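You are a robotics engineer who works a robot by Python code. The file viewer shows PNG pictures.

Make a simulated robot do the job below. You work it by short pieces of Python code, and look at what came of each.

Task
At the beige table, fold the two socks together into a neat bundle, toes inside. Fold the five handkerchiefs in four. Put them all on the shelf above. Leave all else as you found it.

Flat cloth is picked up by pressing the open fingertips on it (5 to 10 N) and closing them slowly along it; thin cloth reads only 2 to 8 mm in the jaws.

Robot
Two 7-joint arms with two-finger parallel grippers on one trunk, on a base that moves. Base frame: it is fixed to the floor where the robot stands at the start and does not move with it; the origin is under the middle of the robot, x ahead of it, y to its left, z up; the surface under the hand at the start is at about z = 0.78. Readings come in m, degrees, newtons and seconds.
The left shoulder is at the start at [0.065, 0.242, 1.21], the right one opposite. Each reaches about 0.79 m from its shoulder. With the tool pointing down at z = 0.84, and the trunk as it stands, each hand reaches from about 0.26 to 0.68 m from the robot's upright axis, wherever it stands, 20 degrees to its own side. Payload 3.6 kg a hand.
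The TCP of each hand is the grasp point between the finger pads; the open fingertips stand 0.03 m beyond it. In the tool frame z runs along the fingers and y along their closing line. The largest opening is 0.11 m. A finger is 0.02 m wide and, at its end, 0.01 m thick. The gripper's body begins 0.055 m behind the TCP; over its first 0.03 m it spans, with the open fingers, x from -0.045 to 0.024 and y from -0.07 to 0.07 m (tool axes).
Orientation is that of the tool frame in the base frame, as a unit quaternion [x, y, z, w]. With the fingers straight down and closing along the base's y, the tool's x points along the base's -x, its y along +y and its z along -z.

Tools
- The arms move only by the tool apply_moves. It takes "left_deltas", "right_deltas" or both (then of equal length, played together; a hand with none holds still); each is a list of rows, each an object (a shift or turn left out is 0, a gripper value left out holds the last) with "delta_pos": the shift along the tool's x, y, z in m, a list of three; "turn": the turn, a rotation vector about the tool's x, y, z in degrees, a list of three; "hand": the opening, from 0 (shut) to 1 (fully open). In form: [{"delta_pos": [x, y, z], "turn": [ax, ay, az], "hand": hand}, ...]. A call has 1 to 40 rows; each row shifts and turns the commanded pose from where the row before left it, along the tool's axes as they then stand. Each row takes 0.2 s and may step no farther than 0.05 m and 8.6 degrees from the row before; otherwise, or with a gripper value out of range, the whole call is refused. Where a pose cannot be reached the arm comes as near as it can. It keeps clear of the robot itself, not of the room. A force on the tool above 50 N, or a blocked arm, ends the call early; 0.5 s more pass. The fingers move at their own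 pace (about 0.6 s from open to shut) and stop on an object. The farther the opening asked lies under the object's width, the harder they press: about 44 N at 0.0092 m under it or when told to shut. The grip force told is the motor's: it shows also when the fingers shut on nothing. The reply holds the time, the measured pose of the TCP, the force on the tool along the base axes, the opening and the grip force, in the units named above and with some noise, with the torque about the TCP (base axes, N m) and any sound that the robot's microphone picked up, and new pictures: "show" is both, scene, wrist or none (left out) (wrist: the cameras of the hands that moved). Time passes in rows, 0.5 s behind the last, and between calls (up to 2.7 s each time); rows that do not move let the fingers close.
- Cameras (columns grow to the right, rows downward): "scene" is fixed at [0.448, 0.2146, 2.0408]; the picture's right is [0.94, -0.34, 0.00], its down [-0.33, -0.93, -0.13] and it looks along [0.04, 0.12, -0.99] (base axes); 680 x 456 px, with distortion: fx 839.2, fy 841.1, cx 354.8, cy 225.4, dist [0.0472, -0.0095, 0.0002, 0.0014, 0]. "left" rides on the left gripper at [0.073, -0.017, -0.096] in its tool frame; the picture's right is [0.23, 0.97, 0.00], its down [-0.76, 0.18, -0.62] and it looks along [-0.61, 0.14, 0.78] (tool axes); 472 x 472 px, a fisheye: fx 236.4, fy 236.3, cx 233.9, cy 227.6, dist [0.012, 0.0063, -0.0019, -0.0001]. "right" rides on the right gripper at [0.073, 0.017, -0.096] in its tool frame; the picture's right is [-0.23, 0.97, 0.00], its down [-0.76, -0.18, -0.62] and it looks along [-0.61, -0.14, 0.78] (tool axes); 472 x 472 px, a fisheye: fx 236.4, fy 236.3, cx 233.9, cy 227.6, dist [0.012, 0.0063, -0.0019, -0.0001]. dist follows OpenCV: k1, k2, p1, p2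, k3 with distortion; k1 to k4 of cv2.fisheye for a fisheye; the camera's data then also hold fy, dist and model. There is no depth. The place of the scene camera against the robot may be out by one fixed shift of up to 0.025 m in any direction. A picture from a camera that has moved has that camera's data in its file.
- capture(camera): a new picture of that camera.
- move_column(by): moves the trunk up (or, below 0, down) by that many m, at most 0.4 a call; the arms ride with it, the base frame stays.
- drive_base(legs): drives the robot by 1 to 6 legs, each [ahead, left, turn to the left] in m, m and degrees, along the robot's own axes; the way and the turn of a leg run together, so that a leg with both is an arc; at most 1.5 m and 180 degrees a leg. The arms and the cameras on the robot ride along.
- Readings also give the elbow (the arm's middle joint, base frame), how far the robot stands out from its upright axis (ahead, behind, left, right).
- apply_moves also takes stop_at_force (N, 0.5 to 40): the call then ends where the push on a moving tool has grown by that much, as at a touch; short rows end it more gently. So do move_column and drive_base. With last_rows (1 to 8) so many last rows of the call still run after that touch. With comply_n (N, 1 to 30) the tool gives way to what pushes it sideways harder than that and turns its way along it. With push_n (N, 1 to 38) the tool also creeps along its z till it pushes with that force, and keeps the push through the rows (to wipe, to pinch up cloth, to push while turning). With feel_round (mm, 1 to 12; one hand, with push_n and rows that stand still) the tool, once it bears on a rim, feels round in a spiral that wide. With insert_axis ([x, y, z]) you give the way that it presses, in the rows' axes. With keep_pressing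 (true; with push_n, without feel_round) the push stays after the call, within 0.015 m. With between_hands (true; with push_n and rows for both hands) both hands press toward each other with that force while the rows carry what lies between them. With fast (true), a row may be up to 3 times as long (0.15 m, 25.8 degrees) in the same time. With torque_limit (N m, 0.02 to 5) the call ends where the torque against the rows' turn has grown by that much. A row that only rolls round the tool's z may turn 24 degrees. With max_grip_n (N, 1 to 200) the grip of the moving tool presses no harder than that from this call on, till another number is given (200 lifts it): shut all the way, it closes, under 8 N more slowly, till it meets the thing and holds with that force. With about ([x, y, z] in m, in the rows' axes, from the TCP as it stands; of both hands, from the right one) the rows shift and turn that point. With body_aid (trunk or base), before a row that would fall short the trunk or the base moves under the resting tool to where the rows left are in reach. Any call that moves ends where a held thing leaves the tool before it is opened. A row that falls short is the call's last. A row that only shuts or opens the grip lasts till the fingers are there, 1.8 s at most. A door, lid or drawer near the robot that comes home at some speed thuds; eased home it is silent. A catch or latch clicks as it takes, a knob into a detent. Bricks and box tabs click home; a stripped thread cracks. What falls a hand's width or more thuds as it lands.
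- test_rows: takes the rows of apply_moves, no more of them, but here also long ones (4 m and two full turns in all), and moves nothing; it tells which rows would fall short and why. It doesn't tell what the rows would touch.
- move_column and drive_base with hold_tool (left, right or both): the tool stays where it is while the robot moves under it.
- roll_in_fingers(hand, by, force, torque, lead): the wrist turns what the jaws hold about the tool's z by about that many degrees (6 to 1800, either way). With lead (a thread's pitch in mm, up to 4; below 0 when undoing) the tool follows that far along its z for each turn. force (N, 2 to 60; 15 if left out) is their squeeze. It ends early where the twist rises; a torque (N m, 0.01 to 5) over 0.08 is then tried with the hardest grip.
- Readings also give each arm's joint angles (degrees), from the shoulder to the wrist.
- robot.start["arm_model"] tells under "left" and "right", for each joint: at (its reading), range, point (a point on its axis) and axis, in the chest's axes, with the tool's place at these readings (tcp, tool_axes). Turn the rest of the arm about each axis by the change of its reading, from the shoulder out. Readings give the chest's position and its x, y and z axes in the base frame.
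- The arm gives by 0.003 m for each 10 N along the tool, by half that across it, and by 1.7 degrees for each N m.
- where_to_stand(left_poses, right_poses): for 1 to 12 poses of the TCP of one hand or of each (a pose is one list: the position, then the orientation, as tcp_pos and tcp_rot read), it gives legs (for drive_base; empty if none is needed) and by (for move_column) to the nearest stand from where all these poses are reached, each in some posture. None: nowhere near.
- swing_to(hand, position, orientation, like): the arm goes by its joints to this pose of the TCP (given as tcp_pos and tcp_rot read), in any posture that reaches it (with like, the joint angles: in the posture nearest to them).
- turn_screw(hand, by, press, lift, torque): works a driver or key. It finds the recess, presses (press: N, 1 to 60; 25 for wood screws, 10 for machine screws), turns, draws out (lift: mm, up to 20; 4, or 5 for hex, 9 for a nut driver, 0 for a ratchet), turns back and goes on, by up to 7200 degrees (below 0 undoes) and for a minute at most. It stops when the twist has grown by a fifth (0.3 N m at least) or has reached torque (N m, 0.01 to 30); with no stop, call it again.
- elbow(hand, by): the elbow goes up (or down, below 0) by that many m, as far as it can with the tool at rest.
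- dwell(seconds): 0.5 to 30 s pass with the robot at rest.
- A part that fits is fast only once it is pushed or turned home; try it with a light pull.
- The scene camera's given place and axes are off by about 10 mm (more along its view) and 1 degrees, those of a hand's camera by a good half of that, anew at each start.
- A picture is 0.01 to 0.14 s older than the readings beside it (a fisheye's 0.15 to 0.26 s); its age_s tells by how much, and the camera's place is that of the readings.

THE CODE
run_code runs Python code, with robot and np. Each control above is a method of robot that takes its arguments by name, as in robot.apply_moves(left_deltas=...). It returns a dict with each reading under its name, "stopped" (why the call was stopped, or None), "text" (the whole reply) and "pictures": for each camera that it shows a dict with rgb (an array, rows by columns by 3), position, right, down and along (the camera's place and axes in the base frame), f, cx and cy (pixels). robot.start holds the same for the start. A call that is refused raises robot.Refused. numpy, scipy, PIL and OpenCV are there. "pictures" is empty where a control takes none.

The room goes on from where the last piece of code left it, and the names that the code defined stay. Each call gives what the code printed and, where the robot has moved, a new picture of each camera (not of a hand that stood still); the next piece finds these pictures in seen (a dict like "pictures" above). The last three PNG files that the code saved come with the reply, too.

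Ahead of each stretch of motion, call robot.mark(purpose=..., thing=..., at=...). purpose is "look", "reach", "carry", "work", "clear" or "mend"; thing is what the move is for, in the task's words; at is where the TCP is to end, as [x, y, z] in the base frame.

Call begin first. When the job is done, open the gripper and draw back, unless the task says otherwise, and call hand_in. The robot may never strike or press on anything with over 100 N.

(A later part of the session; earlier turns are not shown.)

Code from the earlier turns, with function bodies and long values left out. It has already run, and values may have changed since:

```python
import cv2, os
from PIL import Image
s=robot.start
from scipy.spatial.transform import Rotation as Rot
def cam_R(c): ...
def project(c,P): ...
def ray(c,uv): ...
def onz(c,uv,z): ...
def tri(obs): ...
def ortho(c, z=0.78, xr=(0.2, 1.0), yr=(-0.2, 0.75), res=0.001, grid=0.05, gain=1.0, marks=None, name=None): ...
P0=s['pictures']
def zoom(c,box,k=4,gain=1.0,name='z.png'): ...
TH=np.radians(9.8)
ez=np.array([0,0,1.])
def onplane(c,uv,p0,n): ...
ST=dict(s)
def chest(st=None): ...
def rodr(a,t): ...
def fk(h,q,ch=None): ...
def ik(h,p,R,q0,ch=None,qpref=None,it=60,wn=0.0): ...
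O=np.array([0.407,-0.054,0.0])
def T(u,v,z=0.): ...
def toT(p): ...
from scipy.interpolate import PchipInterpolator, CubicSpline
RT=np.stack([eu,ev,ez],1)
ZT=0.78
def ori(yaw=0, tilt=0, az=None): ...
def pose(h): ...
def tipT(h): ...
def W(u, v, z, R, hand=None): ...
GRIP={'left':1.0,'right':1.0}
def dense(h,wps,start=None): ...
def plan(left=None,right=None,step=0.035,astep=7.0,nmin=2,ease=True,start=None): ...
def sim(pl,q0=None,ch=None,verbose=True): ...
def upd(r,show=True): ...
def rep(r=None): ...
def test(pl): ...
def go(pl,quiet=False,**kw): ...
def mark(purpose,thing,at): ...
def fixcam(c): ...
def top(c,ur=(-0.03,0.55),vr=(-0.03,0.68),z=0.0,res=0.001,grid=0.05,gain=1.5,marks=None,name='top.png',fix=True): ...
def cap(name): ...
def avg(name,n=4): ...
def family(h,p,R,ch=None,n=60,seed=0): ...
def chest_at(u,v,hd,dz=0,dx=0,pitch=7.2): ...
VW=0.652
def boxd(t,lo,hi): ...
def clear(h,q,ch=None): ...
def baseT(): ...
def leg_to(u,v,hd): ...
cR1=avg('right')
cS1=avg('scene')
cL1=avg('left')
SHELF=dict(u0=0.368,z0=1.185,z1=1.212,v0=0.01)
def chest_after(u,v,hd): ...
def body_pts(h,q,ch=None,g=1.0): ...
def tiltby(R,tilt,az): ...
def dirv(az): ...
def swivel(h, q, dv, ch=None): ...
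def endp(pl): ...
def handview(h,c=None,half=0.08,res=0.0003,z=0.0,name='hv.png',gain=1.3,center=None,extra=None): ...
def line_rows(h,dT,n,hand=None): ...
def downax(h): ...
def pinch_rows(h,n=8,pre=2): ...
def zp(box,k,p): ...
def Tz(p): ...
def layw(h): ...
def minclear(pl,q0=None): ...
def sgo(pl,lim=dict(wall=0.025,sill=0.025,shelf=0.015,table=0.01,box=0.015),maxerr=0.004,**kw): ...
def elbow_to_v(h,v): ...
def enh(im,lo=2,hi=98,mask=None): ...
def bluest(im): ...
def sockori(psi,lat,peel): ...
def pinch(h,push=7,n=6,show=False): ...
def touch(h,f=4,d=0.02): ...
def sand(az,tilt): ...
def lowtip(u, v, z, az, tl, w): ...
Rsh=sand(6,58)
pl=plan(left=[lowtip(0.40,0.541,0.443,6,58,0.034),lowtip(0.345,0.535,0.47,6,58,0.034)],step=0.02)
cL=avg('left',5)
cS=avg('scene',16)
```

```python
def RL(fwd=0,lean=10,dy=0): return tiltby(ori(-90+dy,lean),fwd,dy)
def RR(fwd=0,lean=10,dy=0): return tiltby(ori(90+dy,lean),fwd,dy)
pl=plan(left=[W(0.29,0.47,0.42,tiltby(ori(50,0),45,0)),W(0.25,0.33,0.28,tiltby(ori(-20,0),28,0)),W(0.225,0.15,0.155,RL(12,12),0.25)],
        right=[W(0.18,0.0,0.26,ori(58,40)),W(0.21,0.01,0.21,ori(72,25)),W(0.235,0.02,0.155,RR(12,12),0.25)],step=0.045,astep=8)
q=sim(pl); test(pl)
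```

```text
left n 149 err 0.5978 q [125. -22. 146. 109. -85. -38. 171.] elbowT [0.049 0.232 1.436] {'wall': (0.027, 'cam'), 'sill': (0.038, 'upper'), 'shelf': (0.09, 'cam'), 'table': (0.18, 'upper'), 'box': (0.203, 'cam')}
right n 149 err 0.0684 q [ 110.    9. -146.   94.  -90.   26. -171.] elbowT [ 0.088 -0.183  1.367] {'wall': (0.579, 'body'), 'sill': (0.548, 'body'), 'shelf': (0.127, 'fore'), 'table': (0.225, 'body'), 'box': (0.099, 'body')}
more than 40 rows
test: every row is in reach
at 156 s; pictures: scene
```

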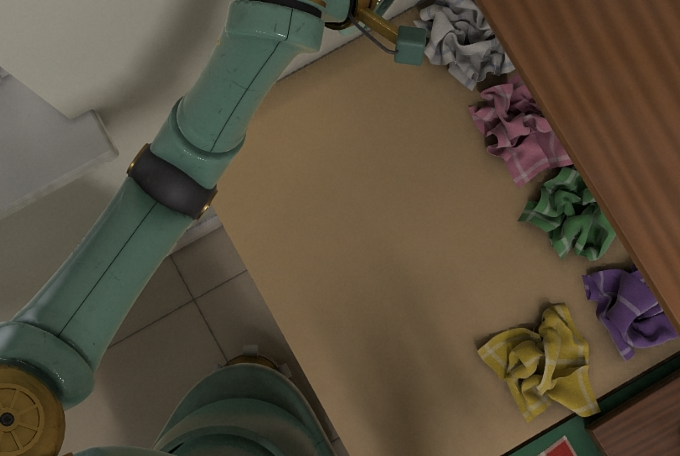

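```python
def plan(left=None,right=None,step=0.035,astep=7.0,nmin=2,ease=True,start=None):
    hs={h:dense(h,w,(start or {}).get(h)) for h,w in (('left',left),('right',right)) if w}
    def seglen(d):
        P,R,G=d
        return np.maximum(np.maximum(np.linalg.norm(np.diff(P+0.03*R.as_matrix()[:,:,2],axis=0),axis=1)/step,np.degrees((R[:-1].inv()*R[1:]).magnitude())/astep),0.05)
    L={h:seglen(d) for h,d in hs.items()}
    if len(hs)==2 and len(L['left'])==len(L['right']):
        m=np.maximum(L['left'],L['right']); L={h:m for h in L}
    tot=max(l.sum() for l in L.values())
    n=max(nmin,int(np.ceil(tot+(1.5 if ease else 0))))
    while True:
        if ease and n>=4:
            w=np.ones(n); w[0]=w[-1]=0.4
            if n>=6: w[1]=w[-2]=0.8
        else: w=np.ones(n)
        ss=np.r_[0,np.cumsum(w)/w.sum()]; ss[-1]=1
        out={};ok=True
        for h,(P,R,G) in hs.items():
            k=np.r_[0,np.cumsum(L[h])/L[h].sum()]; k[-1]=1
            tip=P+0.03*R.as_matrix()[:,:,2]
            tt=PchipInterpolator(k,tip@RT)(ss)@RT.T
            Q=R.as_quat()
            for i in range(1,len(Q)):
                if Q[i]@Q[i-1]<0: Q[i]*=-1
            RR_=Rot.from_quat(PchipInterpolator(k,Q)(ss)).as_matrix()
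            pp=tt-0.03*RR_[:,:,2]
            gg=np.interp(ss,k,G)
            rows=[]
            for i in range(n):
                dp=RR_[i].T@(pp[i+1]-pp[i]); dr=np.degrees(Rot.from_matrix(RR_[i].T@RR_[i+1]).as_rotvec())
                if np.linalg.norm(dp)>0.049 or np.linalg.norm(dr)>8.5: ok=False
                row={'delta_pos':[float(x) for x in dp],'turn':[float(x) for x in dr]}
                if np.ptp(G)>1e-6: row['hand']=float(np.clip(gg[i+1],0,1))
                rows.append(row)
            out[h]=dict(rows=rows,p=pp,R=RR_,g=gg)
        if ok: return out
        n+=1
def chest_dz(dz):
    cp,cR=chest(); b=baseT(); f=np.array([*dirv(b[2]+np.degrees(TH)),0]); l=np.cross(ez,f)
    return cp+dz*ez-0.255*dz*f, Rot.from_rotvec(np.radians(-40*dz)*l).as_matrix()@cR
ch=chest_dz(-0.10)
for nm,(p,R,_) in dict(grasp=W(0.25,0.02,0.0,RR(0,12)),hang=W(0.32,0.07,0.25,RR(35,8)),near=W(0.15,0.07,0.11,RR(20,8))).items():
    f=family('right',p,R,ch,n=50); print(nm)
    for q,el in f[::max(1,len(f)//7)]: print('  ',q.round(0),el.round(3))
print(ST['right_joint angles'])
```

```text
grasp
   [  34.  -10.  -11.   79.   56. -131.  -27.] [-0.027 -0.091  0.94 ]
   [ 34. -14.  -6.  79. 134. 131.  54.] [-0.031 -0.072  0.942]
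   [ 39.   2. -27.  79. 163. 124.  76.] [-0.008 -0.146  0.946]
   [  34.  -22.    5.   79.   37. -130.  -41.] [-0.036 -0.034  0.953]
   [ 34. -22.   5.  79. 123. 130.  45.] [-0.036 -0.034  0.953]
   [  50.   16.  -53.   79. -163.  106.  101.] [ 0.03  -0.213  0.987]
   [ 56.  20. -63.  79.  88. -98. -11.] [ 0.044 -0.229  1.009]
   [ 67.  23. -80.  79.  95. -85. -12.] [ 0.067 -0.244  1.051]
   [  98.   13. -133.   79.  -80.   44.  132.] [ 0.118 -0.201  1.184]
   [ 104.    7. -146.   79.  -60.   34.  126.] [ 0.122 -0.169  1.211]
hang
   [ 47. -20. -17. 100. 117. 138.  53.] [ 0.015 -0.033  0.994]
   [ 47. -21. -16. 100. 116. 138.  52.] [ 0.012 -0.028  0.994]
   [ 46. -22. -16. 100. 115. 137.  52.] [ 0.011 -0.025  0.995]
   [  55.   -3.  -33.  100.   64. -138.   -1.] [ 0.055 -0.117  1.009]
   [  62.    5.  -43.  100.   71. -132.    6.] [ 0.074 -0.157  1.034]
   [  67.   11.  -51.  100.   76. -125.   10.] [ 0.087 -0.184  1.06 ]
   [  75.   15.  -60.  100.   79. -117.   13.] [ 0.097 -0.208  1.093]
   [  86.   20.  -75.  100. -163.  104.  130.] [ 0.107 -0.23   1.148]
   [  86.   20.  -75.  100. -163.  104.  130.] [ 0.107 -0.23   1.148]
near
   [  19.  -10.  -34.  122.   59. -155.    5.] [-0.108 -0.08   0.906]
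   [  24.   -2.  -39.  122.   69. -156.   16.] [-0.081 -0.117  0.908]
   [  11.  -22.  -26.  122.   38. -146.  -19.] [-0.147 -0.019  0.918]
   [ 11. -22. -27. 122. 101. 146.  44.] [-0.146 -0.019  0.918]
   [  48.   18.  -63.  122.   81. -134.   33.] [ 0.018 -0.219  0.977]
   [  79.   24.  -93.  122. -163.  103.  155.] [ 0.089 -0.25   1.103]
   [ 110.   14. -123.  122. -140.   69. -171.] [ 0.114 -0.203  1.248]
   [ 113.   12. -127.  122. -138.   64. -167.] [ 0.112 -0.191  1.266]
[70.4, 60.3, -85.0, 136.6, -149.1, 50.8, -157.7]
at 156 s; pictures: none, as the robot has not moved
```

```python
def swing_sim(h,p,R,like,n=12,verbose=True):
    q0=np.array(ST[h+'_joint angles']); q1,e,ea,pts=ik(h,p,R,like)
    print('target q',q1.round(0),round(e,4),'elbow',toT(pts[3]).round(3))
    worst={}
    for t in np.linspace(0,1,n+1):
        q=q0+(q1-q0)*t; pp,RR_,pts,_=fk(h,q); c,el=clear(h,q)
        if verbose: print(round(t,2),Tz(pp+0.03*RR_[:,2]).round(3),(RT.T@RR_[:,2]).round(2))
        for k in c:
            if k not in worst or c[k][0]<worst[k][0]: worst[k]=c[k]
    print(worst); return q1
p,R,_=W(0.225,0.015,0.16,RR(12,12))
q1=swing_sim('right',p,R,[50,15,-50,85,75,-115,-5])
pl=plan(left=[W(0.29,0.47,0.42,tiltby(ori(50,0),45,0)),W(0.25,0.33,0.28,tiltby(ori(-20,0),28,0)),W(0.225,0.15,0.155,RL(12,12),0.25)],step=0.045,astep=8)
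q=sim(pl); test(pl)
```

```text
target q [  43.   20.  -48.   97.   78. -112.   -4.] 0.0001 elbow [-0.013 -0.235  1.08 ]
0.0 [ 0.149 -0.     0.291] [ 0.47  0.6  -0.64]
0.08 [0.129 0.051 0.314] [ 0.32  0.79 -0.53]
0.17 [0.124 0.089 0.356] [ 0.23  0.92 -0.32]
0.25 [0.138 0.111 0.407] [ 0.23  0.97 -0.08]
0.33 [0.173 0.113 0.452] [0.34 0.93 0.14]
0.42 [0.224 0.097 0.479] [0.51 0.81 0.28]
0.5 [0.279 0.068 0.478] [0.71 0.64 0.29]
0.58 [0.326 0.037 0.446] [0.87 0.46 0.16]
0.67 [0.354 0.009 0.389] [ 0.95  0.3  -0.07]
0.75 [ 0.356 -0.007  0.319] [ 0.91  0.19 -0.36]
0.83 [ 0.33  -0.009  0.25 ] [ 0.76  0.15 -0.64]
0.92 [ 0.283 -0.001  0.194] [ 0.5   0.16 -0.85]
1.0 [0.225 0.015 0.16 ] [ 0.2   0.21 -0.96]
{'wall': (0.581, 'body'), 'sill': (0.563, 'body'), 'shelf': (0.07, 'body'), 'table': (0.223, 'body'), 'box': (0.111, 'body')}
left n 26 err 0.0001 q [  39.   14.  -44.   96.   74. -115.   -5.] elbowT [-0.018  0.391  1.064] {'wall': (0.061, 'upper'), 'sill': (0.037, 'upper'), 'shelf': (0.102, 'body'), 'table': (0.212, 'upper'), 'box': (0.176, 'body')}
test: every row is in reach
at 156 s; pictures: scene
```

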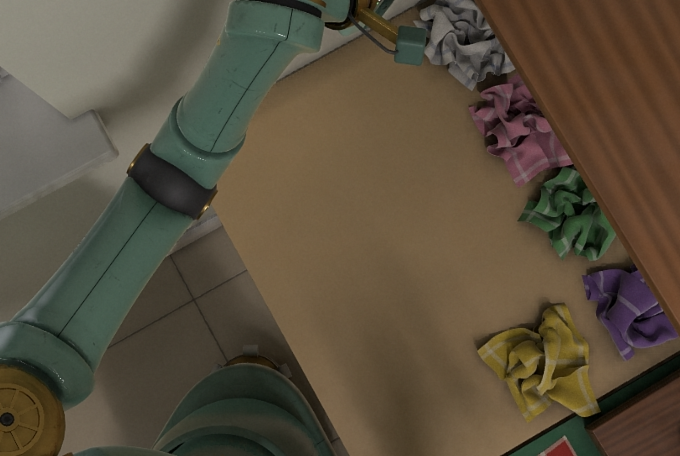

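```python
_bp=body_pts
def clear(h,q,ch=None):
    S,pts=_bp(h,q,ch); p,R,_,_=fk(h,q,ch)
    F=[(p+R@np.array([0,y,z]),0.012,'finger') for y in (-0.06*GRIP[h]-0.005,0.06*GRIP[h]+0.005) for z in (0.02,-0.02)]
    res={}
    for c,r,nm in S+F:
        t=toT(c)
        d={'wall':VW-t[1]-r,'sill':boxd(t,(-2,0.58,0.97),(-0.04,0.8,1.025))-r,
           'shelf':boxd(t,(SHELF['u0'],SHELF['v0'],SHELF['z0']),(2,1,SHELF['z1']))-r,
           'box':boxd(t,(0.29,-0.4,0.7),(0.7,-0.01,0.89))-r}
        if nm!='finger': d['table']=boxd(t,(0,-2,0.7),(2,1,ZT))-r
        elif t[2]>SHELF['z1'] and t[0]>0.36: d.pop('shelf')
        for k in d:
            if k not in res or d[k]<res[k][0]: res[k]=(round(float(d[k]),3),nm)
    return res,toT(pts[3])
p,R,_=W(0.15,-0.02,0.19,RR(25,15))
q1=swing_sim('right',p,R,[35,25,-45,115,75,-105,-5])
```

```text
target q [  28.   34.  -45.  128.   66. -107.   -0.] 0.0001 elbow [-0.086 -0.307  1.065]
0.0 [ 0.149 -0.     0.291] [ 0.47  0.6  -0.64]
0.08 [0.113 0.05  0.313] [ 0.3   0.79 -0.53]
0.17 [0.09  0.087 0.353] [ 0.19  0.93 -0.33]
0.25 [0.087 0.107 0.403] [ 0.17  0.98 -0.09]
0.33 [0.105 0.109 0.448] [0.24 0.96 0.14]
0.42 [0.141 0.096 0.478] [0.4  0.87 0.28]
0.5 [0.184 0.072 0.482] [0.59 0.74 0.32]
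0.58 [0.225 0.044 0.459] [0.77 0.59 0.23]
0.67 [0.252 0.018 0.412] [0.89 0.46 0.04]
0.75 [ 0.258 -0.002  0.351] [ 0.91  0.35 -0.22]
0.83 [ 0.24  -0.014  0.287] [ 0.82  0.29 -0.49]
0.92 [ 0.202 -0.019  0.231] [ 0.65  0.26 -0.72]
1.0 [ 0.15 -0.02  0.19] [ 0.41  0.26 -0.88]
{'wall': (0.522, 'finger'), 'sill': (0.491, 'finger'), 'shelf': (0.099, 'finger'), 'box': (0.132, 'finger'), 'table': (0.226, 'upper')}
at 156 s; pictures: none, as the robot has not moved
```

```python
mark('reach','yellow handkerchief',W(0.255,0.025,0.0,RR(0,12))[0])
r=upd(robot.swing_to(hand='right',position=[float(x) for x in p],orientation=[float(x) for x in Rot.from_matrix(R).as_quat()],like=[float(x) for x in q1]))
pl=plan(left=[W(0.29,0.47,0.42,tiltby(ori(50,0),45,0)),W(0.25,0.33,0.28,tiltby(ori(-20,0),28,0)),W(0.225,0.148,0.15,RL(12,12),0.25)],
        right=[W(0.235,0.02,0.15,RR(12,12),0.25)],step=0.045,astep=8)
q=sim(pl); test(pl)
```

```text
| stops so far: 1
left tip [0.3542 0.5362 0.4846] w 0.0341 F [-0.6, -0.2, 0.1] elbowT [0.006 0.492 1.143] q [52, 30, 8, 100, 62, -113, 128]
right tip [ 0.1503 -0.0199  0.1894] w 0.11 F [-0.2, -0.1, -0.1] elbowT [-0.081 -0.312  1.071] q [30, 35, -47, 128, 66, -106, 1]
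left n 26 err 0.0001 q [  39.   14.  -44.   95.   73. -114.   -6.] elbowT [-0.018  0.39   1.063] {'wall': (0.061, 'upper'), 'sill': (0.038, 'upper'), 'shelf': (0.039, 'finger'), 'box': (0.163, 'finger'), 'table': (0.211, 'upper')}
right n 26 err 0.0001 q [  44.   19.  -49.   93.   76. -108.   -7.] elbowT [-0.008 -0.229  1.082] {'wall': (0.605, 'body'), 'sill': (0.566, 'body'), 'shelf': (0.132, 'body'), 'box': (0.057, 'finger'), 'table': (0.213, 'body')}
test: every row is in reach
at 160 s; pictures: scene, right
```

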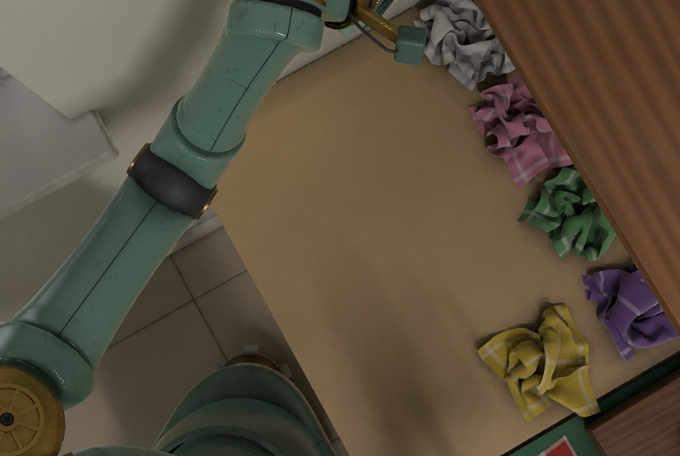

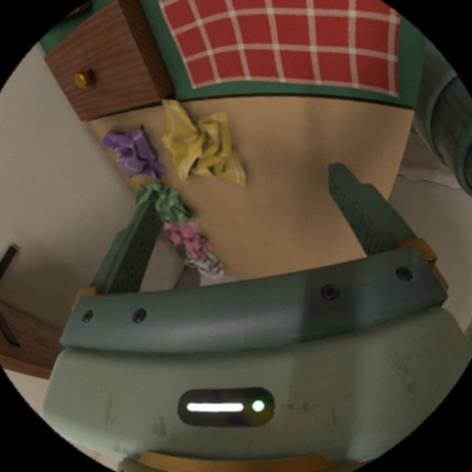

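```python
def track(pl,h,every=2,ch=None,q0=None):
    q=np.array(ST[h+'_joint angles'] if q0 is None else q0,float)
    for i,(p,R) in enumerate(zip(pl[h]['p'],pl[h]['R'])):
        q,e,ea,pts=ik(h,p,R,q,ch)
        if i%every==0:
            c,el=clear(h,q,ch); print(i,q.round(0),el.round(3),c['sill'][0],c['wall'][0],round(e,4))
def handgap(ql,qr,ch=None):
    A,_=_bp('left',ql,ch);B,_=_bp('right',qr,ch)
    return min((round(float(np.linalg.norm(a[0]-b[0])-a[1]-b[1]),3),a[2],b[2]) for a in A for b in B)
pl=plan(left=[W(0.305,0.44,0.43,tiltby(ori(62,0),50,-8)),W(0.275,0.29,0.29,tiltby(ori(-15,0),35,-10)),W(0.225,0.148,0.15,RL(12,12),0.25)],
        right=[W(0.235,0.02,0.15,RR(12,12),0.25)],step=0.045,astep=8)
track(pl,'left'); q=sim(pl); print(handgap(q['left'],q['right']))
```

```text
0 [  52.   30.    8.  100.   62. -113.  128.] [0.005 0.492 1.143] 0.082 0.074 0.0
2 [  48.   30.    8.  105.   69. -118.  126.] [-0.004  0.493  1.131] 0.07 0.087 0.0
4 [  44.   31.    5.  112.   79. -124.  122.] [-0.018  0.496  1.118] 0.055 0.084 0.0
6 [  42.   30.    1.  115.   82. -125.  115.] [-0.025  0.493  1.108] 0.049 0.087 0.0
8 [  41.   30.   -5.  116.   82. -127.  106.] [-0.027  0.488  1.103] 0.049 0.092 0.0
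10 [  41.   29.  -11.  117.   80. -129.   96.] [-0.026  0.481  1.098] 0.052 0.099 0.0
12 [  40.   28.  -18.  117.   77. -129.   85.] [-0.025  0.472  1.093] 0.056 0.108 0.0
14 [  39.   27.  -23.  116.   73. -126.   72.] [-0.028  0.465  1.086] 0.059 0.115 0.0
16 [  38.   26.  -27.  115.   71. -121.   59.] [-0.033  0.46   1.079] 0.06 0.12 0.0
18 [  37.   25.  -31.  113.   71. -116.   45.] [-0.034  0.454  1.075] 0.063 0.126 0.0
20 [  38.   24.  -35.  109.   71. -114.   32.] [-0.032  0.445  1.072] 0.071 0.135 0.0
22 [  39.   22.  -40.  105.   72. -112.   19.] [-0.025  0.432  1.071] 0.084 0.148 0.0
24 [  41.   19.  -45.   99.   74. -111.    4.] [-0.016  0.414  1.072] 0.102 0.166 0.0
26 [  42.   16.  -48.   95.   74. -111.   -4.] [-0.011  0.401  1.073] 0.116 0.179 0.0001
left n 26 err 0.0001 q [  42.   16.  -48.   95.   74. -111.   -4.] elbowT [-0.011  0.401  1.073] {'wall': (0.074, 'body'), 'sill': (0.048, 'upper'), 'shelf': (0.039, 'finger'), 'box': (0.163, 'finger'), 'table': (0.213, 'body')}
right n 26 err 0.0001 q [  44.   19.  -49.   93.   76. -108.   -7.] elbowT [-0.008 -0.229  1.082] {'wall': (0.605, 'body'), 'sill': (0.566, 'body'), 'shelf': (0.132, 'body'), 'box': (0.057, 'finger'), 'table': (0.213, 'body')}
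(0.075, 'body', 'body')
at 160 s; pictures: none, as the robot has not moved
```

```python
mark('reach','yellow handkerchief (two near corners)',W(0.245,0.135,0.0,RL(0,12))[0])
sgo(pl)
r=upd(robot.move_column(by=-0.10)); print(toT(ST['chest position']).round(3),ST['chest axes'])
cL=avg('left',4); cR=avg('right',4)
a=top(cL,ur=(0.19,0.33),vr=(-0.02,0.18),res=0.0003,z=0.004,gain=1.5,grid=0.02,name=None)
b=top(cR,ur=(0.19,0.33),vr=(-0.02,0.18),res=0.0003,z=0.004,gain=1.3,grid=0.02,name=None)
Image.fromarray(np.hstack([a,b])).save('z1.png')
```

```text
| left joints allow a turn about the tool's z of: [170.0, -190.0]
  | right joints allow a turn about the tool's z of: [200.0, -170.0]
  | stops so far: 1
left tip [0.2221 0.1486 0.1504] w 0.0281 F [-0.6, 0.1, -0.1] elbowT [-0.012  0.402  1.072] q [41, 16, -48, 96, 75, -112, -4]
right tip [0.2357 0.0202 0.1508] w 0.0287 F [0.1, -0.1, 0.4] elbowT [-0.007 -0.231  1.083] q [44, 19, -50, 94, 76, -107, -7]
  | stops so far: 1
left tip [0.2221 0.1484 0.0516] w 0.0281 F [-0.5, -0.3, -0.3] elbowT [0.033 0.443 1.008] q [54, 25, -64, 102, 79, -102, 4]
right tip [0.2349 0.0198 0.0518] w 0.0287 F [-0.3, -0.2, -0.1] elbowT [ 0.03  -0.266  1.013] q [55, 27, -63, 100, 80, -100, 0]
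[-0.21   0.094  1.203] [[0.9773, 0.1651, -0.1329], [-0.1666, 0.986, -0.0001], [0.131, 0.0222, 0.9911]]
at 168 s; pictures: scene, right, left, z1.png
```

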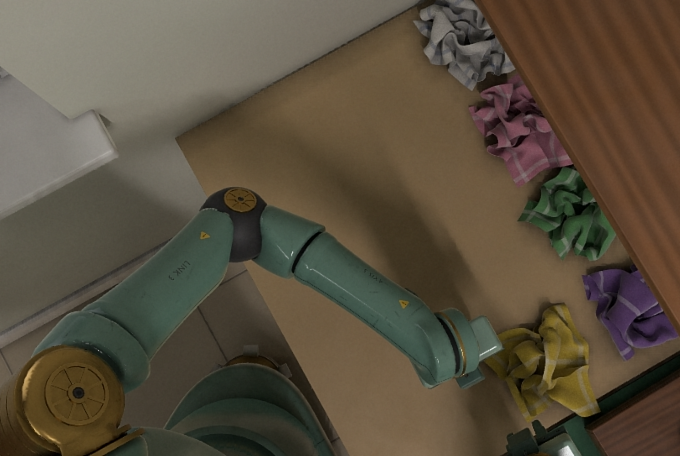

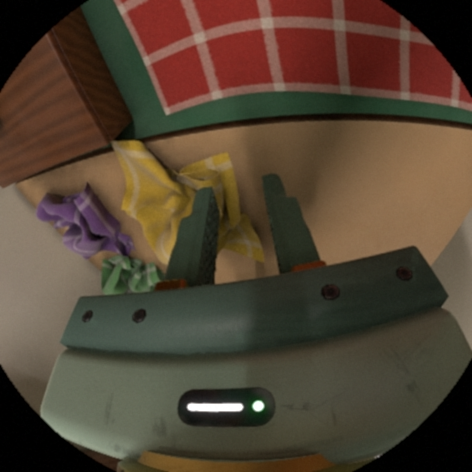

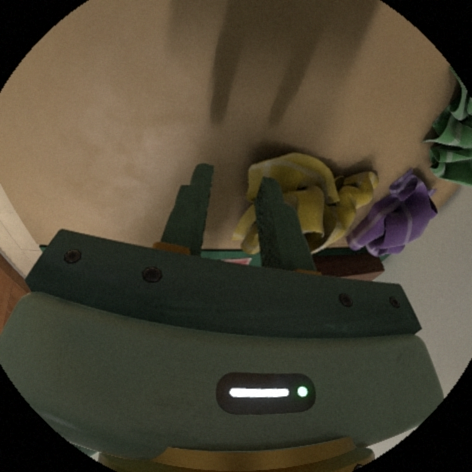

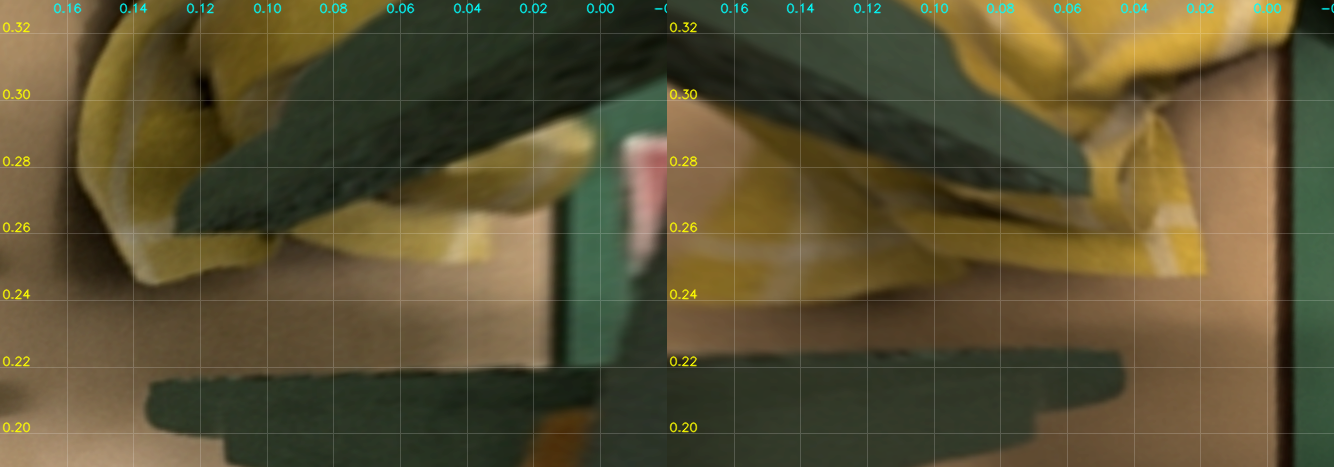

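```python
def fingerpts(w,sy):
    return np.array([[x,sy*y,0.03] for x,y in ((0.01,w/2+0.01),(0.01,w/2),(-0.01,w/2))])
def overlay(c,p,R,w,box,k,gain):
    im=zoom(c,box,k,gain,None)
    for sy in(-1,1):
        P=np.vstack([fingerpts(w,sy),[[-0.01,sy*w/2,0.0],[0.01,sy*w/2,0.0],[0.01,sy*w/2,0.03]]])
        uv=(project(c,p+P@R.T)-np.array(box[:2])+0.5)*k
        cv2.polylines(im,[uv.round().astype(np.int32)],False,(255,0,0),1)
    return im
def spose(st,h): return np.array(st[h+'_tcp_pos']),Rot.from_quat(st[h+'_tcp_rot']).as_matrix()
cL2,cR2,cS2=avg('left',8),avg('right',8),avg('scene',8); ST2=dict(ST)
a=overlay(cL2,*pose('left'),ST['left_width'],(170,150,300,225),7,2.0)
b=overlay(cR2,*pose('right'),ST['right_width'],(175,160,305,235),7,1.6)
Image.fromarray(np.vstack([a,b])).save('z1.png')
a=np.hstack([overlay(P0['left'],*spose(s,'left'),0.11,bx,7,2.0) for bx in((105,140,170,215),(295,170,360,245))])
b=np.hstack([overlay(P0['right'],*spose(s,'right'),0.11,bx,7,1.6) for bx in((115,185,180,260),(310,150,375,225))])
Image.fromarray(np.vstack([a,b])).save('z2.png')
```

```text
at 168 s; pictures: z1.png, z2.png
```

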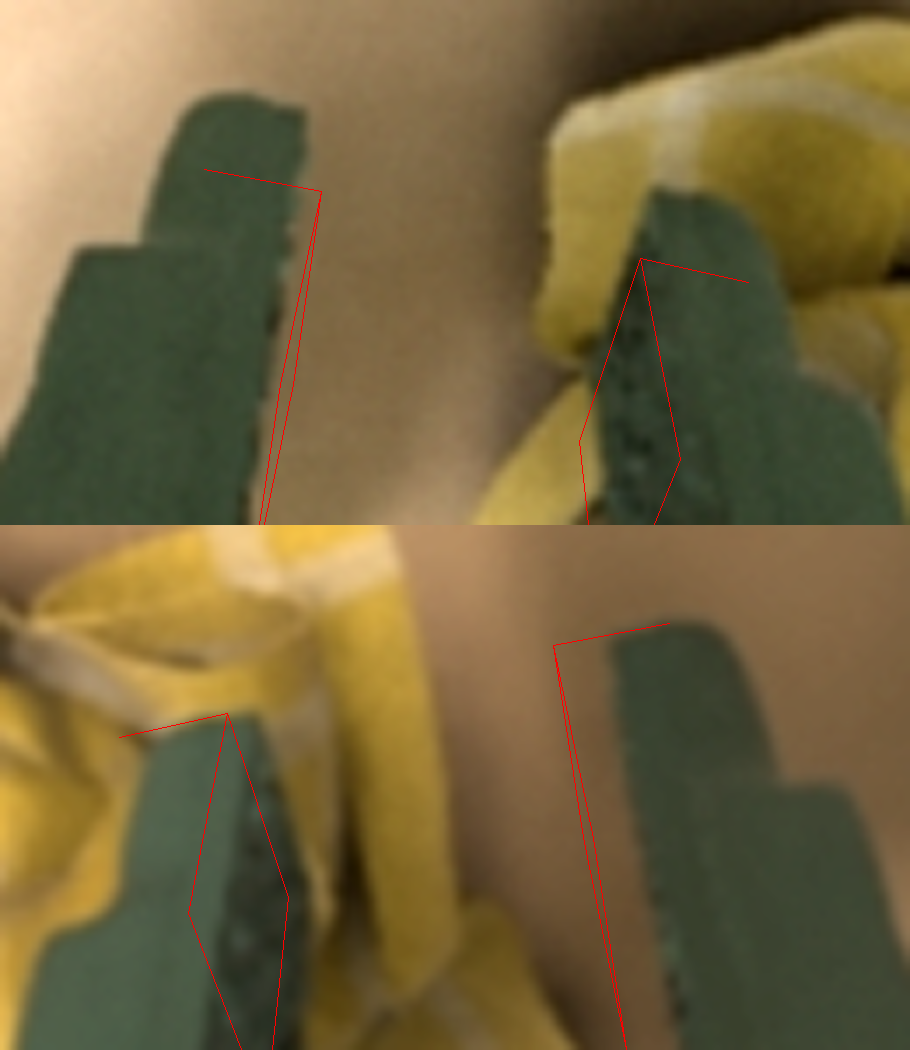

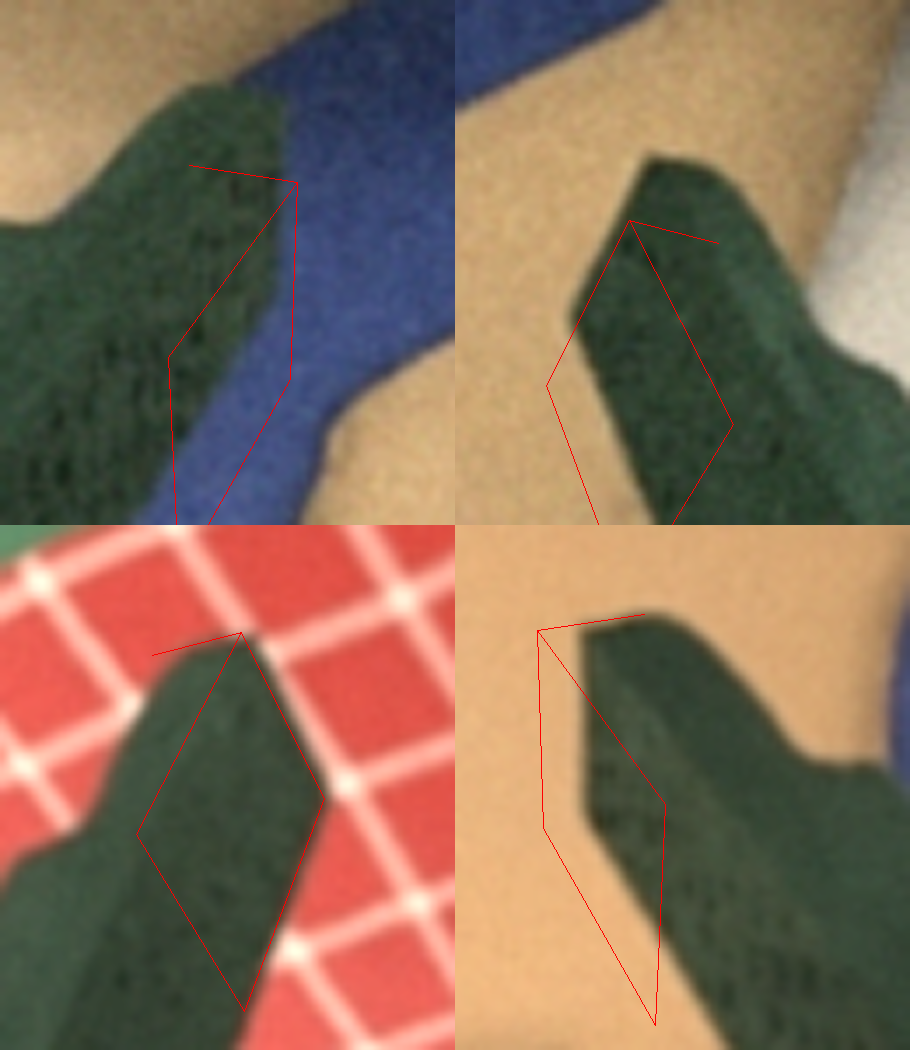

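```python
IM={'S1':cS1,'L0':P0['left'],'R0':P0['right'],'L1':cL1,'R1':cR1,'L2':cL2,'R2':cR2}
FT={'tFL':(-0.003,0.649,0.002),'red':(0.285,-0.022,0.003),'yNR':(0.248,0.019,0.005),'Bt1':(0.075,0.466,0.004),'Bt2':(0.042,0.449,0.004),'At1':(0.067,0.610,0.004),'At2':(0.037,0.589,0.004),
    'Bc1':(0.325,0.316,0.004),'Bc2':(0.322,0.253,0.004),'Ac1':(0.335,0.491,0.004),'Ac2':(0.339,0.428,0.004),'yFR':(0.349,-0.019,0.005),'yNL':(0.236,0.143,0.02)}
want=[('S1',k) for k in FT]+[('L0',k) for k in('tFL','Bt1','Bt2','At1','At2')]+[('R0',k) for k in('red','yNR','Bt1','Bt2','Ac1','Ac2')]+[('L1',k) for k in('red','yNR','Bt1','Bt2','Bc2','Ac1','Ac2')]+[('R1',k) for k in('tFL','yNR','yFR','Bc1','Bc2','Ac1','Ac2','Bt2','yNL')]+[('L2','yNR'),('L2','yNL'),('R2','yNR'),('R2','red'),('R2','yFR'),('R2','yNL')]
tiles=[];ORG={}
for im,f in want:
    c=IM[im]; uv=project(fixcam(c),T(FT[f][0],FT[f][1],ZT+FT[f][2])); r_=8 if im=='S1' else 16; k=160//(2*r_)
    x0,y0=int(round(uv[0]))-r_,int(round(uv[1]))-r_
    pad=cv2.copyMakeBorder(c['rgb'],40,40,40,40,cv2.BORDER_CONSTANT)
    t=pad[y0+40:y0+40+2*r_,x0+40:x0+40+2*r_].astype(float); t=np.clip(t*200/np.percentile(t,97),0,255).astype(np.uint8)
    t=cv2.resize(t,None,fx=k,fy=k,interpolation=cv2.INTER_CUBIC); ORG[(im,f)]=(x0,y0,k)
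    cv2.putText(t,im+' '+f,(2,12),cv2.FONT_HERSHEY_SIMPLEX,0.4,(255,255,255),1); t[-1]=0; t[:,-1]=0
    tiles.append(t)
while len(tiles)%8: tiles.append(np.zeros((160,160,3),np.uint8))
Image.fromarray(np.vstack([np.hstack(tiles[i:i+8]) for i in range(0,len(tiles),8)])).save('z1.png')
```

```text
at 168 s; pictures: z1.png
```

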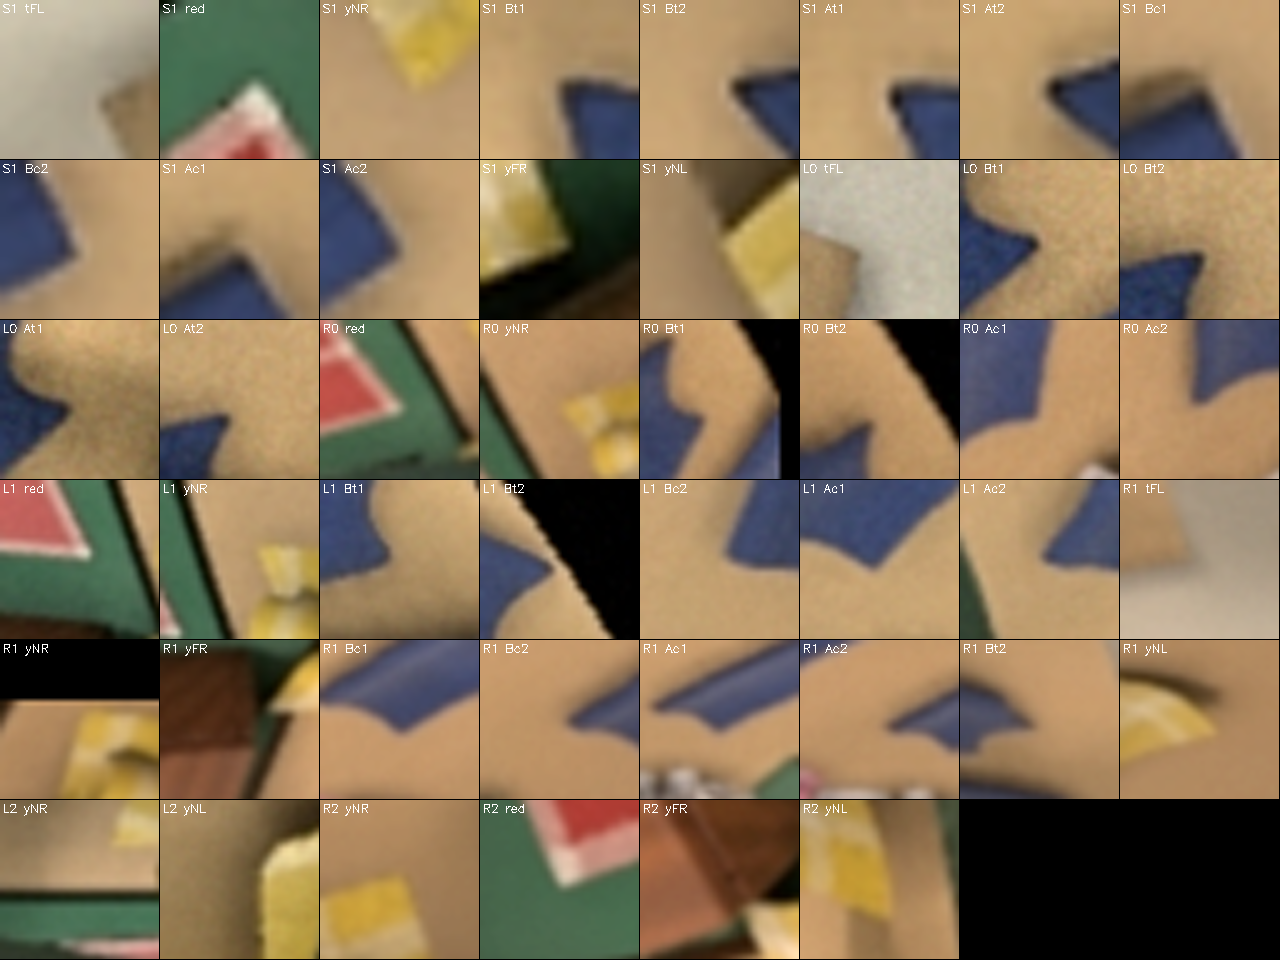

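```python
from scipy.optimize import least_squares
rd=[(100,103),(256,81),(420,94),(559,80),(731,86),(890,88),(1046,88),(1207,88),(79,256),(245,255),(402,255),(571,245),(722,245),(860,252),(1041,243),(1205,252),
(72,408),(232,415),(404,409),(560,402),(705,416),(873,422),(1039,418),(1194,407),(91,558),(259,546),(390,561),(555,568),(724,558),(876,571),(1040,560),(1192,563),
(83,710),(269,711),(402,735),(565,722),(718,732),(886,727),(1036,726),(1217,733),(114,846),(264,860),(406,876),(563,889),(745,905),(892,921)]
OBS=[]
for (im,f),(x,y) in zip(want,rd):
    x0,y0,k=ORG[(im,f)]; OBS.append((im,f,np.array([x0+(x%160+0.5)/k-0.5,y0+(y%160+0.5)/k-0.5])))
FO=[]  # image, pose, width, side, x, pixel
def addf(im,ps,w,sy,x,box,px): FO.append((im,ps,w,sy,x,zp(box,7,px)))
pl2,pr2=spose(ST2,'left'),spose(ST2,'right'); pl0,pr0=spose(s,'left'),spose(s,'right')
addf('L2',pl2,ST2['left_width'],-1,.01,(170,150),(305,108)); addf('L2',pl2,ST2['left_width'],1,.01,(170,150),(652,188)); addf('L2',pl2,ST2['left_width'],1,-.01,(170,150),(592,372))
addf('L0',pl0,.11,-1,.01,(105,140),(284,98)); addf('L0',pl0,.11,-1,-.01,(105,140),(277,298)); addf('L0',pl0,.11,1,.01,(295,170),(195,157)); addf('L0',pl0,.11,1,-.01,(295,170),(116,318))
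addf('R2',pr2,ST2['right_width'],-1,.01,(175,160),(258,190)); addf('R2',pr2,ST2['right_width'],1,.01,(175,160),(608,115))
addf('R0',pr0,.11,-1,.01,(115,185),(256,110)); addf('R0',pr0,.11,-1,-.01,(115,185),(330,270)); addf('R0',pr0,.11,1,.01,(310,150),(125,103)); addf('R0',pr0,.11,1,-.01,(310,150),(131,293))
def corr(c,d,extra=0):
    c=dict(c); R=cam_R(c); R2=R@Rot.from_rotvec(d[3:]).as_matrix()
    c['position']=np.array(c['position'])+R@d[:3]+extra; c['right'],c['down'],c['along']=R2.T; return c
fk_=list(FT); hims=[k for k in IM if k!='S1']
pR_s=W(0.2324,0.1485,0.2696,ori(52+9.4,70))
SO=[]
sc_old=dict(cS1); sc_old['position']=np.array(cS1['position'])+np.array([0.011,-0.009,0])
for sy,y,px in((1,0.06,(162,122)),(-1,0.06,(690,113))):
    SO.append((pR_s[0]+pR_s[1]@np.array([-0.01,sy*y,0.03]),zp((420,330),5,px)))
def unpack(x):
    D={'S':x[0:6],'L':x[6:12],'R':x[12:18]}; E=dict(zip(hims,x[18:18+3*len(hims)].reshape(-1,3))); i=18+3*len(hims)
    return D,E,dict(zip(fk_,x[i:i+3*len(fk_)].reshape(-1,3))),x[-2],x[-1]
def resid(x):
    D,E,F,dw,dz=unpack(x); r=[]
    for im,f,uv in OBS:
        c=corr(IM[im],D[im[0]],E.get(im,0)); r+=list((project(c,T(*F[f][:2],ZT+F[f][2]))-uv)/(0.35 if im=='S1' else 0.7))
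    for im,(p,R),w,sy,xx,uv in FO:
        r+=list((project(corr(IM[im],D[im[0]]),p+R@np.array([xx,sy*(w/2+dw),0.03+dz]))-uv)/0.6)
    for P,uv in SO: r+=list((project(corr(cS1,D['S']),P)-uv)/2.5)
    r+=list(D['S'][:3]/0.015)+list(D['S'][3:]/0.015)
    for k in 'LR': r+=list(D[k][:3]/0.004)+list(D[k][3:]/0.008)
    for e in E.values(): r+=list(e/0.002)
    for f in fk_: r.append((F[f][2]-FT[f][2])/{'tFL':0.0015,'red':0.002,'yNL':0.02,'yFR':0.006}.get(f,0.004))
    r+=[dw/0.002,dz/0.001]
    return np.array(r)
x0=np.r_[np.zeros(18+3*len(hims)),np.array([FT[f] for f in fk_]).ravel(),0,0]
sol=least_squares(resid,x0,loss='soft_l1',f_scale=1.5,x_scale=0.003)
D,E,F,dw,dz=unpack(sol.x); r=resid(sol.x)
for k in D: print(k,(D[k][:3]*1000).round(1),np.degrees(D[k][3:]).round(2))
print({k:(toT(O+v)*1000).round(1).tolist() for k,v in E.items()},dw,dz)
print({k:v.round(4).tolist() for k,v in F.items()})
print('rms',np.sqrt((r**2).mean()),[(OBS[i][:2],r[2*i:2*i+2].round(1).tolist()) for i in range(len(OBS)) if np.abs(r[2*i:2*i+2]).max()>2],r[2*len(OBS):2*len(OBS)+2*len(FO)+4].round(1))
```

```text
S [ 7.5  0.6 13.3] [-0.11  0.23  0.1 ]
L [0.6 6.8 1.8] [ 0.21 -0.24 -0.36]
R [-3.5  0.9  0.5] [ 0.37  0.18 -0.04]
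{'L0': [-2.3, -0.6, -0.6], 'R0': [1.4, 2.9, 1.6], 'L1': [-1.5, -0.3, -2.6], 'R1': [1.2, 0.3, 2.4], 'L2': [-0.4, 0.9, -0.1], 'R2': [1.1, -1.0, -0.6]} 0.0013936777431519305 0.00040817026708270834
{'tFL': [0.0042, 0.642, 0.0021], 'red': [0.2898, -0.0215, 0.0015], 'yNR': [0.2525, 0.0187, 0.0], 'Bt1': [0.0795, 0.4653, 0.0016], 'Bt2': [0.0477, 0.4476, 0.0035], 'At1': [0.0724, 0.606, 0.0036], 'At2': [0.0434, 0.5851, 0.0049], 'Bc1': [0.3264, 0.3147, 0.0092], 'Bc2': [0.3231, 0.2525, 0.0055], 'Ac1': [0.3359, 0.4861, 0.0098], 'Ac2': [0.3401, 0.425, 0.0051], 'yFR': [0.3501, -0.0158, 0.0058], 'yNL': [0.2372, 0.1449, 0.0258]}
rms 0.8206415681740866 [(('S1', 'yFR'), [-4.2, -0.8]), (('R1', 'yFR'), [-2.9, 1.3]), (('L2', 'yNR'), [-3.8, -0.0])] [ 0.3  0.   1.5 -0.8  0.7  0.4  0.  -0.  -0.4  0.5 -0.8 -0.6 -1.8  1.6
 -2.9 -0.6 -0.9 -0.1  0.3 -1.   2.   0.7  0.7 -0.2  0.1  1.4 -0.3 -0.4
 -0.2 -0.3]
at 168 s; pictures: none, as the robot has not moved
```

```python
CAL={'scene':D['S'].copy(),'left':D['L'].copy(),'right':D['R'].copy()}
def fixcam(c,name=None):
    if c.get('fixed'): return c
    name=name or ('scene' if c['model']!='fisheye' else None)
    if name is None: raise ValueError('name needed')
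    c=corr(c,CAL[name]); c['fixed']=True; return c
def cap(name): return fixcam(robot.capture(camera=name)['pictures'][name],name)
cL=fixcam(cL2,'left'); cR=fixcam(cR2,'right')
a=top(cL,ur=(0.21,0.31),vr=(0.08,0.18),res=0.0002,z=0.022,gain=1.7,grid=0.01,name=None)
b=top(cR,ur=(0.21,0.31),vr=(-0.01,0.09),res=0.0002,z=0.003,gain=1.4,grid=0.01,name=None)
Image.fromarray(np.hstack([a,b])).save('z1.png')
```

```text
at 168 s; pictures: z1.png
```

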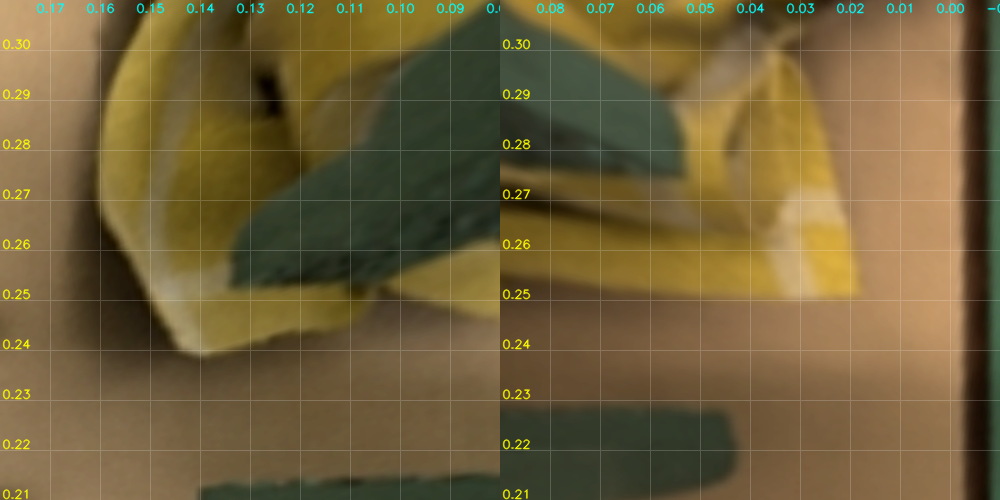

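```python
pl=plan(left=[W(0.243,0.141,0.04,RL(3,14)),W(0.245,0.139,0.012,RL(0,14))],right=[W(0.253,0.024,0.04,RR(3,5),0.22),W(0.255,0.025,0.010,RR(0,3),0.22)],step=0.015,astep=5)
q=sim(pl); print(handgap(q['left'],q['right'])); test(pl); sgo(pl)
touch('right',f=3)
a=zoom(cap('left'),(170,110,320,240),4.5,2.2,None); b=zoom(cap('right'),(165,110,315,240),4.5,1.7,None)
Image.fromarray(np.hstack([a,b])).save('z1.png')
```

```text
left n 6 err 0.0001 q [ 56.  18. -62.  80.  88. -99.  -9.] elbowT [0.047 0.404 1.008] {'wall': (0.138, 'upper'), 'sill': (0.084, 'upper'), 'shelf': (0.149, 'fore'), 'box': (0.126, 'body'), 'table': (0.089, 'body')}
right n 6 err 0.0001 q [  61.   15.  -67.   75.   89. -107.   -3.] elbowT [ 0.061 -0.201  1.024] {'wall': (0.584, 'fore'), 'sill': (0.564, 'body'), 'shelf': (0.139, 'fore'), 'box': (0.002, 'body'), 'table': (0.091, 'body')}
(0.049, 'body', 'body')
test: every row is in reach
left n 6 err 0.0001 q [ 56.  18. -62.  80.  88. -99.  -9.] elbowT [0.047 0.404 1.008] {'wall': (0.138, 'upper'), 'sill': (0.084, 'upper'), 'shelf': (0.149, 'fore'), 'box': (0.126, 'body'), 'table': (0.089, 'body')}
right n 6 err 0.0001 q [  61.   15.  -67.   75.   89. -107.   -3.] elbowT [ 0.061 -0.201  1.024] {'wall': (0.584, 'fore'), 'sill': (0.564, 'body'), 'shelf': (0.139, 'fore'), 'box': (0.002, 'body'), 'table': (0.091, 'body')}
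Traceback (most recent call last):
  File "code80", line 3, in <module>
    q=sim(pl); print(handgap(q['left'],q['right'])); test(pl); sgo(pl)
                                                               ~~~^^^^
  File "code29", line 16, in sgo
    sim(pl); raise RuntimeError('not run: %s err %.4f'%(bad,err))
             ^^^^^^^^^^^^^^^^^^^^^^^^^^^^^^^^^^^^^^^^^^^^^^^^^^^^
RuntimeError: not run: {'box': (0.002, 'body', 'right')} err 0.0001
at 168 s; pictures: scene
```

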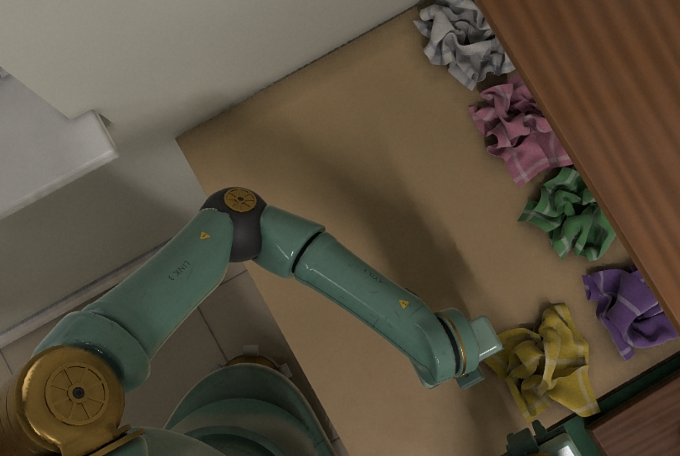

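```python
a=zoom(cR2,(0,0,170,200),4,2.2,None); b=zoom(cR1,(0,20,110,140),6,2.0,None); b=cv2.copyMakeBorder(b,0,80,0,0,cv2.BORDER_CONSTANT)
Image.fromarray(np.hstack([a,b])).save('z1.png')
c1=fixcam(cR1,'right'); cs=fixcam(cS1)
P,e=tri([(cs,(586.5,427.5)),(c1,(77.5,49.5))]); print('top near-left',Tz(P).round(3),e,project(cR,P)*4)
print('knob',Tz(tri([(c1,(27,102)),(fixcam(seen['right'],'right') if 'right' in seen else cR,(0,125))])[0]).round(3))
```

```text
top near-left [ 0.318 -0.024  0.033] [0.003243158378194583, 0.0032431583781945676] [459.10887862 568.45207068]
knob [ 0.479 -0.091  0.025]
at 168 s; pictures: z1.png
```

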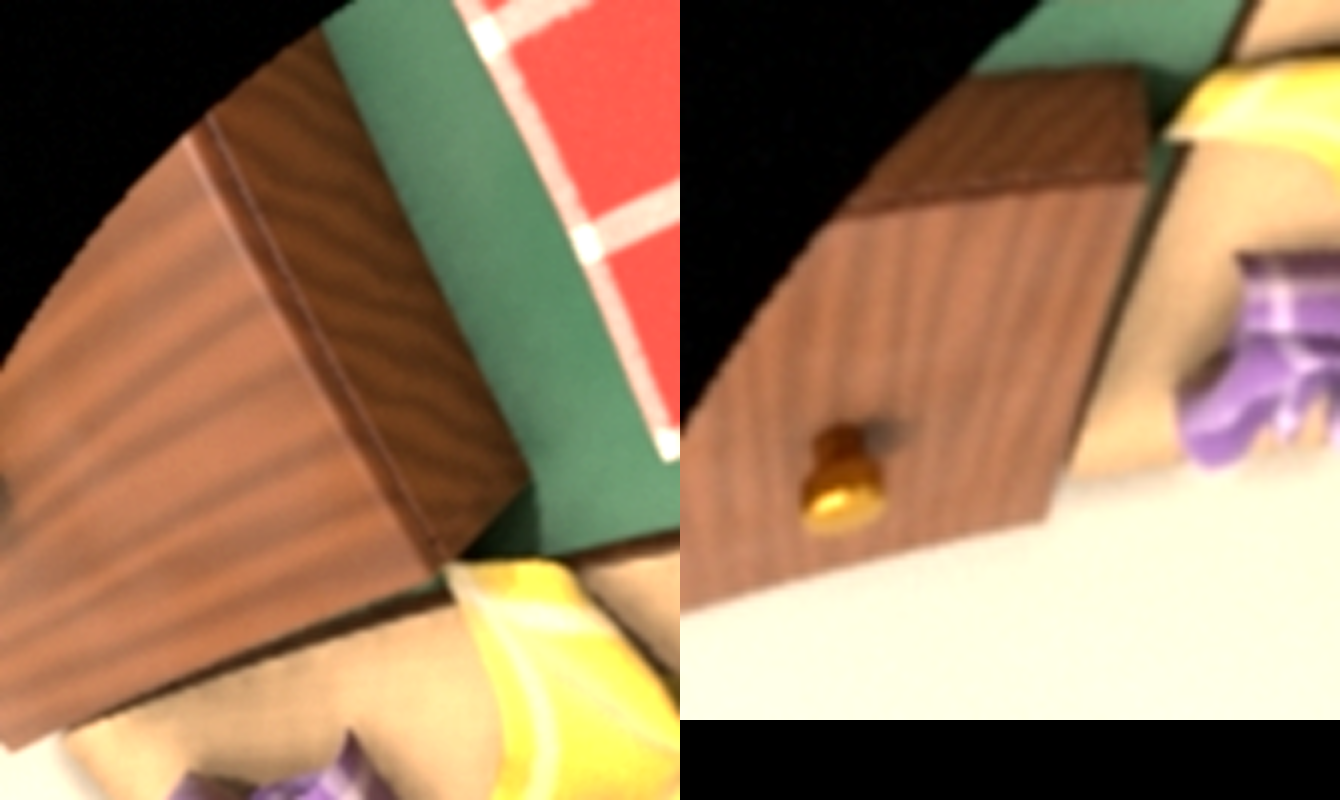

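```python
print(Tz(tri([(cR,(108,145)),(c1,(77.5,50.3)),(cs,(587,427.5))])[0]).round(3), Tz(tri([(c1,(27,103.5)),(fixcam(s['pictures']['left'],'left'),(17,293))])[0]).round(3))
def clear(h,q,ch=None):
    S,pts=_bp(h,q,ch); p,R,_,_=fk(h,q,ch)
    F=[(p+R@np.array([0,y,z]),0.012,'finger') for y in (-0.06*GRIP[h]-0.005,0.06*GRIP[h]+0.005) for z in (0.02,-0.02)]
    res={}
    for c,r,nm in S+F:
        t=toT(c)
        d={'wall':VW-t[1]-r,'sill':boxd(t,(-2,0.58,0.97),(-0.04,0.8,1.025))-r,
           'shelf':boxd(t,(SHELF['u0'],SHELF['v0'],SHELF['z0']),(2,1,SHELF['z1']))-r,
           'box':min(boxd(t,(0.314,-0.4,0.7),(0.7,-0.02,ZT+0.048)),boxd(t,(0.40,-0.12,0.7),(0.48,-0.06,ZT+0.08)))-r}
        if nm!='finger': d['table']=boxd(t,(0,-2,0.7),(2,1,ZT))-r
        elif t[2]>SHELF['z1'] and t[0]>0.36: d.pop('shelf')
        for k in d:
            if k not in res or d[k]<res[k][0]: res[k]=(round(float(d[k]),3),nm)
    return res,toT(pts[3])
sgo(pl)
touch('right',f=3)
a=zoom(cap('left'),(170,110,320,240),4.5,2.2,None); b=zoom(cap('right'),(165,110,315,240),4.5,1.7,None)
Image.fromarray(np.hstack([a,b])).save('z1.png')
```

```text
[ 0.32  -0.024  0.036] [ 0.431 -0.1    0.062]
  | left joints allow a turn about the tool's z of: [160.0, -180.0]
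  | right joints allow a turn about the tool's z of: [170.0, -160.0]
  | stops so far: 1
left tip [0.2457 0.1388 0.0111] w 0.0281 F [-0.7, 0.3, -0.7] elbowT [0.047 0.405 1.008] q [56, 18, -62, 80, 88, -99, -9]
right tip [0.2553 0.025  0.0086] w 0.0257 F [-0.2, -0.4, 0.8] elbowT [ 0.062 -0.201  1.023] q [60, 15, -67, 75, 88, -107, -3]
right touch: tip [0.2556 0.025  0.0017] F [-0.4, -0.5, 1.1] stopped
at 171 s; pictures: scene, right, left, z1.png
```

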